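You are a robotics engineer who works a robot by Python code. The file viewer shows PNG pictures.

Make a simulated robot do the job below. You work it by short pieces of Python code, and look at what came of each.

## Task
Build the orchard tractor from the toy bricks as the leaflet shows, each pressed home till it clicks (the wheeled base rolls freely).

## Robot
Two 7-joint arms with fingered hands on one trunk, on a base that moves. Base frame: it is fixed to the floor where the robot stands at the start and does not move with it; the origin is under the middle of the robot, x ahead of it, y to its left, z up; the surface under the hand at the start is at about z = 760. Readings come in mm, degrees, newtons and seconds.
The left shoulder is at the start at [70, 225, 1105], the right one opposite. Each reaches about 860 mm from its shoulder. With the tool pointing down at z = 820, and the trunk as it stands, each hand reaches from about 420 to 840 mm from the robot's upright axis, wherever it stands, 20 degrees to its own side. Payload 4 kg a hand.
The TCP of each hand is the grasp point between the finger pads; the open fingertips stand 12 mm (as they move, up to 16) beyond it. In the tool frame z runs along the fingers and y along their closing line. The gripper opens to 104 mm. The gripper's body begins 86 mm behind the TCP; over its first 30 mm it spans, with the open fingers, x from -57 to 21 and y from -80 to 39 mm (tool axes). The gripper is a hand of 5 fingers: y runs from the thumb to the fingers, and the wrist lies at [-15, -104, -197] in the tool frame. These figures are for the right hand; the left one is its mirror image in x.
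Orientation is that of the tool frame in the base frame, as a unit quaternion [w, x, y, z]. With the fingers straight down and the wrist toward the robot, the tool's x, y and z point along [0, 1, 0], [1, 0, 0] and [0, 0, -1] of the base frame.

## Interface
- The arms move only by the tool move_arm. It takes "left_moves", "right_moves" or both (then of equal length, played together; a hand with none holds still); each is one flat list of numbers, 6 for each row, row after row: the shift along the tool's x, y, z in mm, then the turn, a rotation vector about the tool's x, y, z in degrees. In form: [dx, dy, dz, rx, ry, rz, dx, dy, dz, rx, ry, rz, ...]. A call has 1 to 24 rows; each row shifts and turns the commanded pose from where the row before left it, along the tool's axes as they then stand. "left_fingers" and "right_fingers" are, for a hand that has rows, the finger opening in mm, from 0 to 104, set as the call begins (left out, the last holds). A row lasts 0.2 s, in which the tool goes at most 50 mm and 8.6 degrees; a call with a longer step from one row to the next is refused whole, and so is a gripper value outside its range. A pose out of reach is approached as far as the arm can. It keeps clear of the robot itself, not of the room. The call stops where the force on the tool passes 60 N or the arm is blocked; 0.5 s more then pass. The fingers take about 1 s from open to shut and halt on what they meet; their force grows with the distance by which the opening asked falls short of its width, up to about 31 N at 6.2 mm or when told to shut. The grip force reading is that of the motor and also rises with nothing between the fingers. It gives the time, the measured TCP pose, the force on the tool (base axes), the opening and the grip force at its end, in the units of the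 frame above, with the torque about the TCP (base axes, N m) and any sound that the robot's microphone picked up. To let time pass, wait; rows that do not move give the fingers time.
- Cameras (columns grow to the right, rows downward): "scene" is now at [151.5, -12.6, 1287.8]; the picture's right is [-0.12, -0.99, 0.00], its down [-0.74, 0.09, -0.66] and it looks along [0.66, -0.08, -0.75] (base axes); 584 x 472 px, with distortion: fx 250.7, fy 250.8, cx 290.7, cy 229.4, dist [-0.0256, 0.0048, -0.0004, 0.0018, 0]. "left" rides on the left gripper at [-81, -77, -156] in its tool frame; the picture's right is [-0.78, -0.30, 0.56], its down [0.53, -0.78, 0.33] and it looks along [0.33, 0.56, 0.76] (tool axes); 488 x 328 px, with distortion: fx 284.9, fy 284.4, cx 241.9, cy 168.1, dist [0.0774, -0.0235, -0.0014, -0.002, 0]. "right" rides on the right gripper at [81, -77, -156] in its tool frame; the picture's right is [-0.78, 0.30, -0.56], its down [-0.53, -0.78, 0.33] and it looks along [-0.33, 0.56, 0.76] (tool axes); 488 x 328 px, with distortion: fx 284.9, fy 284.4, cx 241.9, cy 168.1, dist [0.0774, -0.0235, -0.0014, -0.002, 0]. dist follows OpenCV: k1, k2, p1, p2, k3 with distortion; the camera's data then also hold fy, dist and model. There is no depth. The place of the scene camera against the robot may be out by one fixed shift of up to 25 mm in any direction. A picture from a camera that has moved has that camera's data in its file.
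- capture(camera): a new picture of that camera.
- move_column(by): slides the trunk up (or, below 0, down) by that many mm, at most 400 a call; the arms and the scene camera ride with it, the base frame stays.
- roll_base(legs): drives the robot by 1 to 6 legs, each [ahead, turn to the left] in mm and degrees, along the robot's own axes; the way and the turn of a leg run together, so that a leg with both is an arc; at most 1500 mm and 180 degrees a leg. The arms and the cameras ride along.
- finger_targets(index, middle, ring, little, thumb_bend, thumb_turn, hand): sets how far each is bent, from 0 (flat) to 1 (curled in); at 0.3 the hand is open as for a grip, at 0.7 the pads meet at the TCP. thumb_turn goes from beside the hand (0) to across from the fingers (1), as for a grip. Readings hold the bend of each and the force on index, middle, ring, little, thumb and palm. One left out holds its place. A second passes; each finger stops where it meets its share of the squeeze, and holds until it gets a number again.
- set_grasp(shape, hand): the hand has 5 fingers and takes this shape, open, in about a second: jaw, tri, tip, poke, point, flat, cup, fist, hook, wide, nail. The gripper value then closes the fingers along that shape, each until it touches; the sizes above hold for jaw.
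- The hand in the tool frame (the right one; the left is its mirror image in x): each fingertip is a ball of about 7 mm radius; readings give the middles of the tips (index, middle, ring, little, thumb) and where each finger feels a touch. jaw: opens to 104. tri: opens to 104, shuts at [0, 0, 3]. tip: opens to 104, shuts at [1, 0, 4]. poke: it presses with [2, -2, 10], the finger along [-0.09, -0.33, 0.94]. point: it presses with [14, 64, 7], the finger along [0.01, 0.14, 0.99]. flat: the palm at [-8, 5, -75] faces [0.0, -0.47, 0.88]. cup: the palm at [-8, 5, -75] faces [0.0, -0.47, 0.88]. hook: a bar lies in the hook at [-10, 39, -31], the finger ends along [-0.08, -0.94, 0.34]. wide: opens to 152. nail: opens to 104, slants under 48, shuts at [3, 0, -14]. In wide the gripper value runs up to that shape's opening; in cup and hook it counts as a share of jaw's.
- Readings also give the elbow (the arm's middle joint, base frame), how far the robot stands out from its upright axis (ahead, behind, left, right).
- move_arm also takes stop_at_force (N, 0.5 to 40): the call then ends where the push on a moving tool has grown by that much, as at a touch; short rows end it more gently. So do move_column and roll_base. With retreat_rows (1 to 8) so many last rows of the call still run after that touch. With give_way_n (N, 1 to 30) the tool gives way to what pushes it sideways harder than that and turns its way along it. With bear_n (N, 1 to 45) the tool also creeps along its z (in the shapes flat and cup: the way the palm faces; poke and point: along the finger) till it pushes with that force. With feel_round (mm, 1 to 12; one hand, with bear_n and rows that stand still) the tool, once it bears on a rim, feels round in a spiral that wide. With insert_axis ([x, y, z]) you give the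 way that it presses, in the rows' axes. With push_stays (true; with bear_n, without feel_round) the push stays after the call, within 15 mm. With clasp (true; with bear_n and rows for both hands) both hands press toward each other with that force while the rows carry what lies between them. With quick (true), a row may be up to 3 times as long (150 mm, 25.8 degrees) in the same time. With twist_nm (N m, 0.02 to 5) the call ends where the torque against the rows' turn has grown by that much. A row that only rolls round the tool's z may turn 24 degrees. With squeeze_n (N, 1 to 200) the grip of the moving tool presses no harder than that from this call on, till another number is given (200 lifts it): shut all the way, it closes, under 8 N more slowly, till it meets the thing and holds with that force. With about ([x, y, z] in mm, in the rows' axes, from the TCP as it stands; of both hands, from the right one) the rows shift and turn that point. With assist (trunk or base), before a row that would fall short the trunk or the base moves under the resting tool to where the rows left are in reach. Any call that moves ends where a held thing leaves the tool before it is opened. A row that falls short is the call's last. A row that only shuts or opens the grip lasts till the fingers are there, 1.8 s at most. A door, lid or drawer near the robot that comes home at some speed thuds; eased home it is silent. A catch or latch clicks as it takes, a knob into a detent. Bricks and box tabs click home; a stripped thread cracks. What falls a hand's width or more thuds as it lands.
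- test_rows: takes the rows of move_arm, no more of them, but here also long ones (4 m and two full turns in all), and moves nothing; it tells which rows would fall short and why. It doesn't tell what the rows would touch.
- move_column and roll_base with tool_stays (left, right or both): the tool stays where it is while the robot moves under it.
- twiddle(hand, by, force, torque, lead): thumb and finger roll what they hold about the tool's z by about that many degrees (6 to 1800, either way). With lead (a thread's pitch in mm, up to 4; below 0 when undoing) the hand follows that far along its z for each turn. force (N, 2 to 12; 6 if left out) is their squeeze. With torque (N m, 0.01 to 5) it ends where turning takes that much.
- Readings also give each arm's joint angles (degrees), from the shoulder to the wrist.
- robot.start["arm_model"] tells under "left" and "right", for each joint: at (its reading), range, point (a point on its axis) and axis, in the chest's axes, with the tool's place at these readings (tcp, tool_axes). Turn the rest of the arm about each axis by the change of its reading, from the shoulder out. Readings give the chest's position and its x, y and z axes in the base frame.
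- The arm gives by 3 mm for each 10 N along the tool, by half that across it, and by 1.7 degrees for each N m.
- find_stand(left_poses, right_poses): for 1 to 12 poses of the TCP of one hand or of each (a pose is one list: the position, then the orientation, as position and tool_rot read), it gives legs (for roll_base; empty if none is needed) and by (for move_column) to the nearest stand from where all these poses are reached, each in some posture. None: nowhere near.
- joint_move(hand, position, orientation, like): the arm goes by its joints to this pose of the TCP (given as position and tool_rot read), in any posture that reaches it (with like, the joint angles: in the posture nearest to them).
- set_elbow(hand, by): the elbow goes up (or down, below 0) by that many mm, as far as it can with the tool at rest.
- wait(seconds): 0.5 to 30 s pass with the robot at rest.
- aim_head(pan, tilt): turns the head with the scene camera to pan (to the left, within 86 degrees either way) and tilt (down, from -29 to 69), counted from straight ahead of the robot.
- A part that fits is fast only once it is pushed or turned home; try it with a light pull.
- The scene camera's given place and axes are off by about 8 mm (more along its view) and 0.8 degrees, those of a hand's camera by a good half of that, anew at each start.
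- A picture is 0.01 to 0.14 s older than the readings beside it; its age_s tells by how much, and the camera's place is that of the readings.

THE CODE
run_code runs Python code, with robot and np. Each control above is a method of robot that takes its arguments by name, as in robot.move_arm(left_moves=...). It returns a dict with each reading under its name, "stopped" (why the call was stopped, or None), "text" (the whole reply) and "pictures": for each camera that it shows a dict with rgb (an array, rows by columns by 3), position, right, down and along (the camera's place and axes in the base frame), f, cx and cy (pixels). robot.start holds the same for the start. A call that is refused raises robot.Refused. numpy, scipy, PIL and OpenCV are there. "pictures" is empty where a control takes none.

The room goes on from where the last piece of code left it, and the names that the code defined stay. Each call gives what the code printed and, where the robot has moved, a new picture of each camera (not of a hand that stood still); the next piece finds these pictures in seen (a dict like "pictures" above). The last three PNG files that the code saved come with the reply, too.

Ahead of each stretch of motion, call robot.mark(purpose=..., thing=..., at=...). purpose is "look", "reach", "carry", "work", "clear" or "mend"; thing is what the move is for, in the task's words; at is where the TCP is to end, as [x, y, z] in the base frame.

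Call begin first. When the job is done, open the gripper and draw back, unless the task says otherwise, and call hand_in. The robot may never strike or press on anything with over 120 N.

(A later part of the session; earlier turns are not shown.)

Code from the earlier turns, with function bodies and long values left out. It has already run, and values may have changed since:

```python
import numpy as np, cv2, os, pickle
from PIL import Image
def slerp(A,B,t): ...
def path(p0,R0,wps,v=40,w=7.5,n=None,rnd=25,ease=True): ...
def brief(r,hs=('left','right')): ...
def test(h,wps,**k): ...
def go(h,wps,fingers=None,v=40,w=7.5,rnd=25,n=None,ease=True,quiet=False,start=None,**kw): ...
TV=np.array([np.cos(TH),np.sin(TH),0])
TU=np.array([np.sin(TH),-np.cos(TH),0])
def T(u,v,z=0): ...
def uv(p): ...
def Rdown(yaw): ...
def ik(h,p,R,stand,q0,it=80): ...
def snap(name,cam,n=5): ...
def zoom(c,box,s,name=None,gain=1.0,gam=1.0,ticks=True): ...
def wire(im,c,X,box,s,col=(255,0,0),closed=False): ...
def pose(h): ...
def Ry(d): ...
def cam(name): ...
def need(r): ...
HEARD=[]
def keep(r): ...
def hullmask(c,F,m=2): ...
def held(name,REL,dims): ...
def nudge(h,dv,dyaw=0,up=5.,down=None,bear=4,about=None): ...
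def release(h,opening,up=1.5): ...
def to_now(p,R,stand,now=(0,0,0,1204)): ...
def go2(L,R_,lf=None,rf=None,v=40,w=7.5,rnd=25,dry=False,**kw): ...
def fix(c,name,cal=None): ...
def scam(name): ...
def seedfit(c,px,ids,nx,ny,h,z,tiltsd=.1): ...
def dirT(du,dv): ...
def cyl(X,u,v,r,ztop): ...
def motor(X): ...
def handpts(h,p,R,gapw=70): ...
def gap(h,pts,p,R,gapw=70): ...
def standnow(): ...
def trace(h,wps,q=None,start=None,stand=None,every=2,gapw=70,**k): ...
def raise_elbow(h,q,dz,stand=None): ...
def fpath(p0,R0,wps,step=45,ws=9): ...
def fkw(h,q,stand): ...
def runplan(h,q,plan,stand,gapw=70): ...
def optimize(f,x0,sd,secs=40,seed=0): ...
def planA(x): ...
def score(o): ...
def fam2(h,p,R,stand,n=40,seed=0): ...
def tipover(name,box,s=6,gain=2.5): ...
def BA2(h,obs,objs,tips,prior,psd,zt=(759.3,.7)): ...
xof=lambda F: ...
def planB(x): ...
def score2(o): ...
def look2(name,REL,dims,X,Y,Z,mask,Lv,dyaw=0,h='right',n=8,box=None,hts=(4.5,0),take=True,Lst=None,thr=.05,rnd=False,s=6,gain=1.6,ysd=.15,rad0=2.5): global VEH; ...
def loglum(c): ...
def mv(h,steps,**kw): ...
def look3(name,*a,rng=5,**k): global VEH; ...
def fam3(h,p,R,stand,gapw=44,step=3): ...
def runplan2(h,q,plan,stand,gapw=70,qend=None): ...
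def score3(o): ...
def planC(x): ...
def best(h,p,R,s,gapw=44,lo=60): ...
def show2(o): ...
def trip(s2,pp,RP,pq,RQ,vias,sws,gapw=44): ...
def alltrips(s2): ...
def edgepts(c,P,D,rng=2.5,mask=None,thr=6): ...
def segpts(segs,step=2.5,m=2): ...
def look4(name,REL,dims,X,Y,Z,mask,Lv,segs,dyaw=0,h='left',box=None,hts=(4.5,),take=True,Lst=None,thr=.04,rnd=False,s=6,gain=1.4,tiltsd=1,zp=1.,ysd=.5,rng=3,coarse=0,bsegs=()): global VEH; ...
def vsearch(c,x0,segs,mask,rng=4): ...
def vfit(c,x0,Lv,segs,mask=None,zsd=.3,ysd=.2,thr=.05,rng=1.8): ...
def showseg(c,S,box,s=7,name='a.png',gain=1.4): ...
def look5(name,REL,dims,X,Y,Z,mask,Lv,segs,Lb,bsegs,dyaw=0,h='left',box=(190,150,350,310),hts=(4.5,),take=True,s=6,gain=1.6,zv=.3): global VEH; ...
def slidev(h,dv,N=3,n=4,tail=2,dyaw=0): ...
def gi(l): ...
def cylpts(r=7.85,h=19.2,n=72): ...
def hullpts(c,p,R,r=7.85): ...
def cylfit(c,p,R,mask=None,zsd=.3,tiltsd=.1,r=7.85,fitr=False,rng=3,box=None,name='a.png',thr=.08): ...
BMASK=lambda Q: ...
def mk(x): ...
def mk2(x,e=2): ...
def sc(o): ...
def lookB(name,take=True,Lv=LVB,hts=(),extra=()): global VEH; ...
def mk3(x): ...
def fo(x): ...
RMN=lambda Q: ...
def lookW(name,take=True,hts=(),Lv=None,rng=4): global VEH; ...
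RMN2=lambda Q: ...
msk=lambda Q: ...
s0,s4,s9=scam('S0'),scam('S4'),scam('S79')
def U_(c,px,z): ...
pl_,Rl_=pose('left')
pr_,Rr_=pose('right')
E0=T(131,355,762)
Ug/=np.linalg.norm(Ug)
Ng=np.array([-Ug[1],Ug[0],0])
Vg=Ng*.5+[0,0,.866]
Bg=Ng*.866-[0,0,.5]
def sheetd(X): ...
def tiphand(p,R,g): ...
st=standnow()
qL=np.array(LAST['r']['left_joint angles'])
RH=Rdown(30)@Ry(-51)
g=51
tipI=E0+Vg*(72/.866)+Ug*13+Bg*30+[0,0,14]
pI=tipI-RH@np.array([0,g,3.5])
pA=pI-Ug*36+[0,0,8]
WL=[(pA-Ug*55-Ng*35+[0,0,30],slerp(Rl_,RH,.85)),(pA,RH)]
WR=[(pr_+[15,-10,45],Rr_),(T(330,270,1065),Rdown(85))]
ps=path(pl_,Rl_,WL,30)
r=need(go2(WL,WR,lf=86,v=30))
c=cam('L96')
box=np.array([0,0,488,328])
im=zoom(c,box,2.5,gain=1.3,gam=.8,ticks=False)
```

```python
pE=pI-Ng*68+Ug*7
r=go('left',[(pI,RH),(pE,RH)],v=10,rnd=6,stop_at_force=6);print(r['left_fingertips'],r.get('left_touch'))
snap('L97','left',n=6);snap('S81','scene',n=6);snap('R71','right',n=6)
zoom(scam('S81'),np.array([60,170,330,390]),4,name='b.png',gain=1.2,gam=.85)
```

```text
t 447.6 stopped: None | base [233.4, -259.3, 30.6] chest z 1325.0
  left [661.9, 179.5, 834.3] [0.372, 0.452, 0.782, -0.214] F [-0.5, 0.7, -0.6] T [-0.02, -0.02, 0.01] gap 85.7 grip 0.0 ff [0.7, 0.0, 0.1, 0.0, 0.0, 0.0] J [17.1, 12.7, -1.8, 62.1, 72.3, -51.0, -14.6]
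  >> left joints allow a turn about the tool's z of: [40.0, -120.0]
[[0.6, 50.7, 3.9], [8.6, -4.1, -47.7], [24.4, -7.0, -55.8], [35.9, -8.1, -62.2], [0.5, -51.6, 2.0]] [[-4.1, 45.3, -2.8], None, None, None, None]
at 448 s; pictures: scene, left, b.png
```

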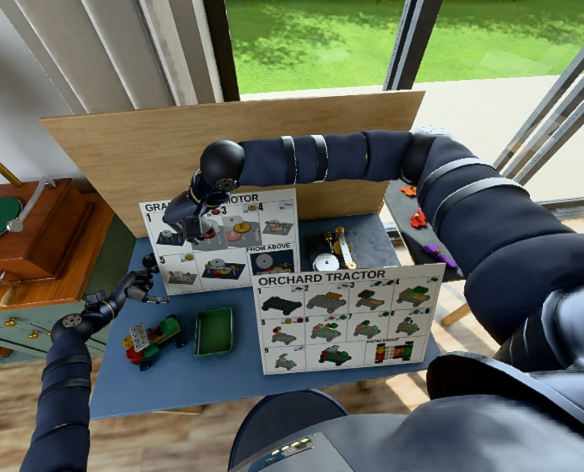

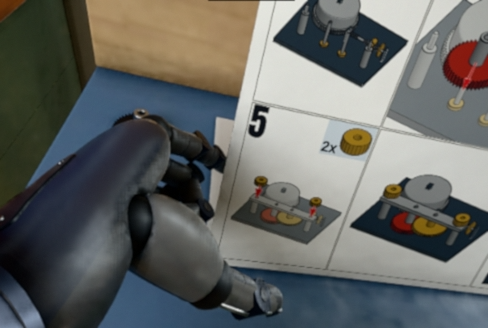

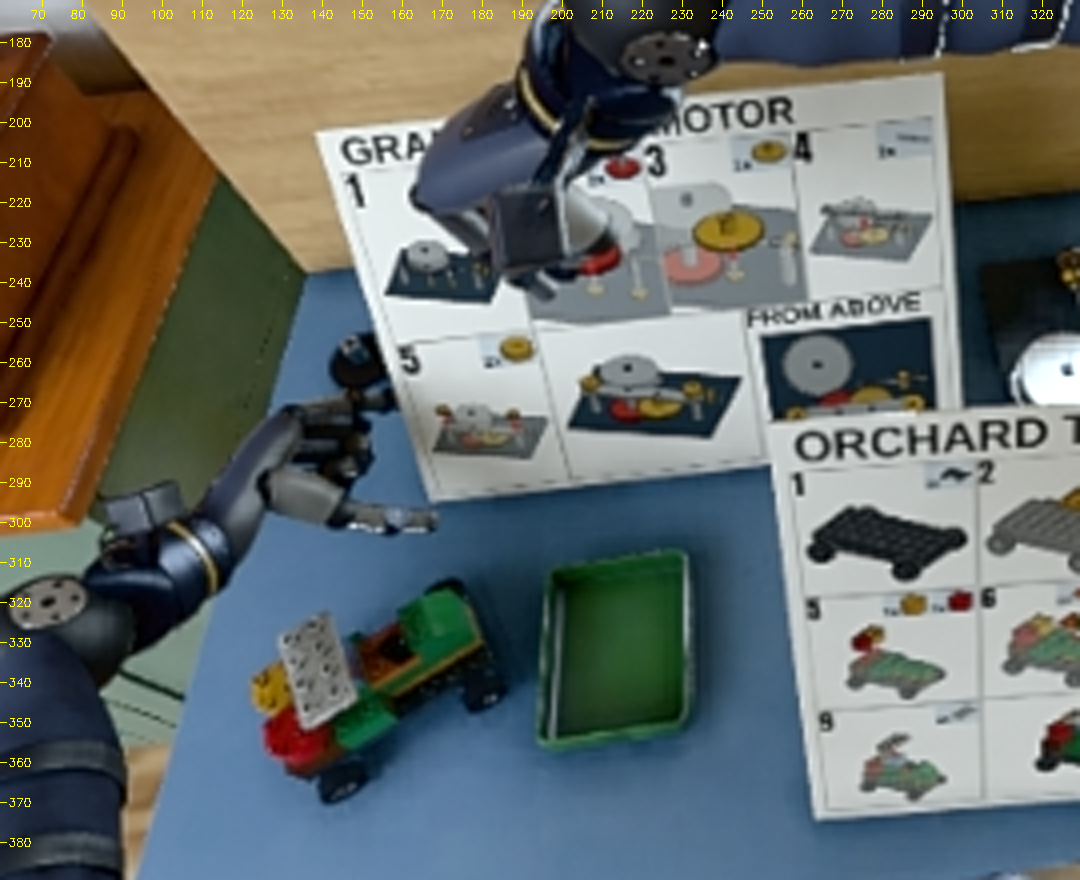

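```python
s1=scam('S81');print('BL',U_(s1,(167,294.5),762),'(was',U_(s9,(164.5,280),762),'start [143 291])','TR',U_(s1,(295.3,187.7),1024),'(start [561 435])','TL',U_(s1,(138.3,202.3),1024))
c=cam('L97');print('BL by hand camera',U_(c,(217,260),762),U_(c,(487,293),762))
```

```text
BL [140. 306. 762.] (was [124. 358. 762.] start [143 291]) TR [ 566.  450. 1024.] (start [561 435]) TL [ 144.  454. 1024.]
BL by hand camera [160. 303. 762.] [438. 296. 762.]
at 448 s; pictures: none, as the robot has not moved
```

```python
p0,R0=pose('left');fin=T(-10,240,960)
WL=[(p0+TV*7-TU*8,R0),(p0+TV*9-TU*50+[0,0,12],R0),(T(70,300,915),R0),(fin,Rdown(35)@Ry(-25))]
robot.mark(purpose='clear',thing='gramophone leaflet',at=[float(k) for k in fin])
t=test('left',WL)
if 'every row' in t['text']:
    r=need(go('left',WL,v=22,rnd=8))
    r=need(keep(robot.set_grasp(shape='jaw',hand='right')));brief(r)
snap('S82','scene',n=8);snap('R72','right',n=8);snap('L98','left',n=8)
zoom(scam('S82'),np.array([100,290,220,385]),9,name='a.png',gain=1.3,gam=.8);zoom(cam('R72'),np.array([0,40,160,200]),6,name='b.png',gain=1.6,gam=.7);print(HEARD)
```

```text
every row is in reach
left fingertips at the last pose, as now bent (base frame): [[603.0, 359.0, 956.0], [542.0, 353.0, 998.0], [529.0, 366.0, 999.0], [520.0, 375.0, 1000.0], [520.0, 301.0, 957.0]]
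t 450.4 stopped: None | base [233.4, -259.3, 30.6] chest z 1325.0
  left [560.5, 331.3, 959.7] [0.196, 0.449, 0.866, -0.102] F [0.7, 0.0, 0.1] T [-0.01, 0.0, -0.02] gap 85.7 grip 0.1 ff [0.0, 0.1, 0.0, 0.0, 0.1, 0.1] J [15.6, 36.6, -1.2, 88.2, 55.8, -63.8, 10.9]
  >> left joints allow a turn about the tool's z of: [90.0, -160.0]
t 451.3 stopped: None | base [233.4, -259.3, 30.6] chest z 1325.0
  left [560.2, 331.9, 959.3] [0.193, 0.45, 0.866, -0.1] F [-0.4, 0.3, -0.1] T [-0.03, 0.01, -0.01] gap 85.7 grip 0.1 ff [0.0, 0.1, 0.0, 0.0, 0.0, 0.0] J [15.7, 36.6, -1.3, 88.1, 55.6, -63.7, 10.8]
  right [667.2, 8.2, 1066.3] [-0.002, 0.044, 0.999, -0.001] F [-0.6, 0.4, 0.8] T [0.03, 0.0, 0.0] gap 94.7 grip 0.1 ff [0.0, 0.0, 0.0, 0.0, 0.1, 0.0] J [75.7, 30.6, -83.4, 105.8, 64.2, -58.1, 23.5]
[(122.4, 'heard: click'), (191.5, 'heard: click'), (216.4, 'heard: click'), (246.1, 'heard: click'), (269.7, 'heard: click'), (288.8, 'heard: click'), (318.7, 'heard: click'), (321.8, 'heard: pop'), (331.8, 'heard: click'), (350.9, 'heard: click'), (372.7, 'heard: click'), (399.2, 'heard: click'), (438.2, 'heard: click')]
at 452 s; pictures: scene, right, left, a.png, b.png
```

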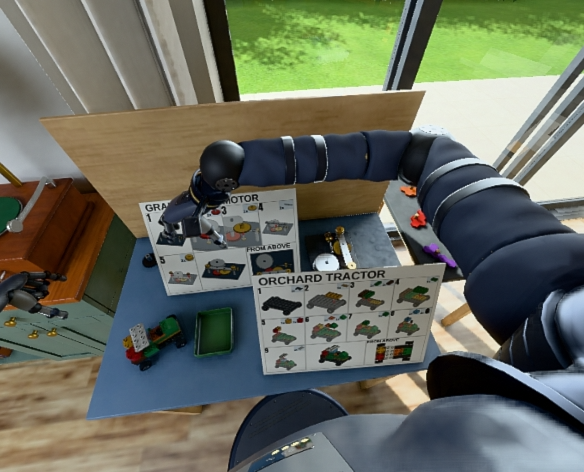

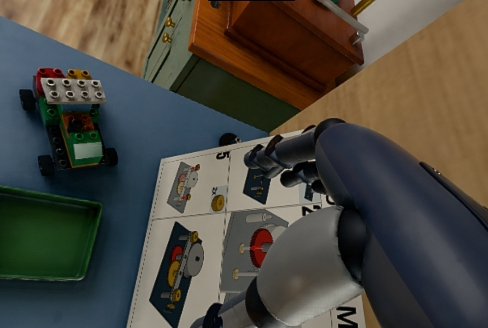

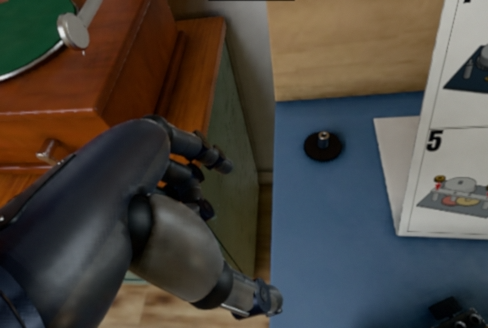

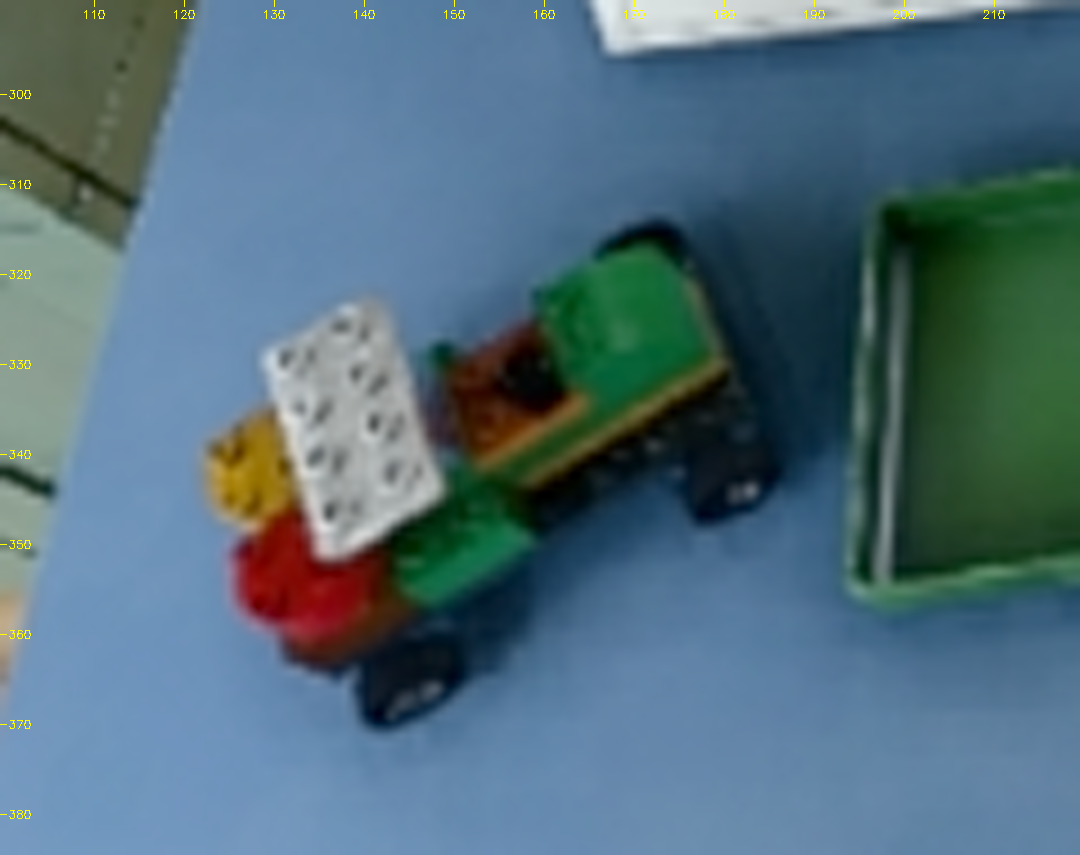

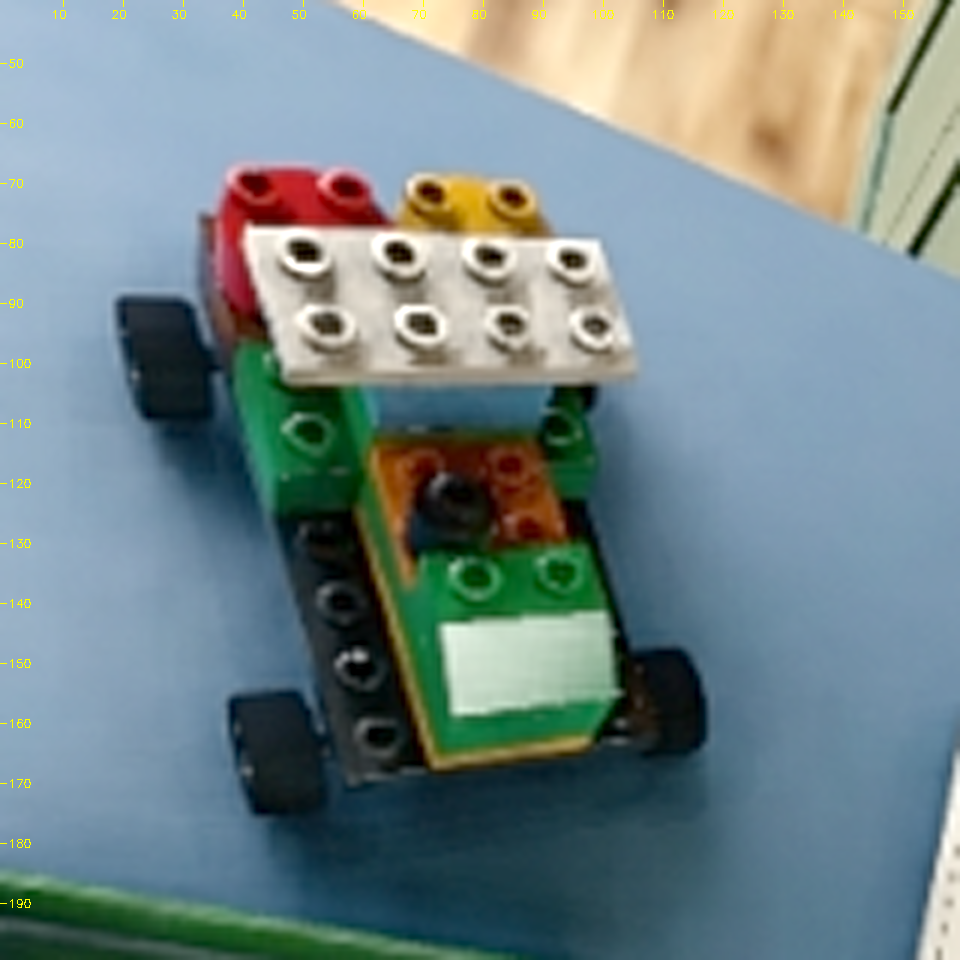

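Request:
hand_in()

```text
Handed in.
```

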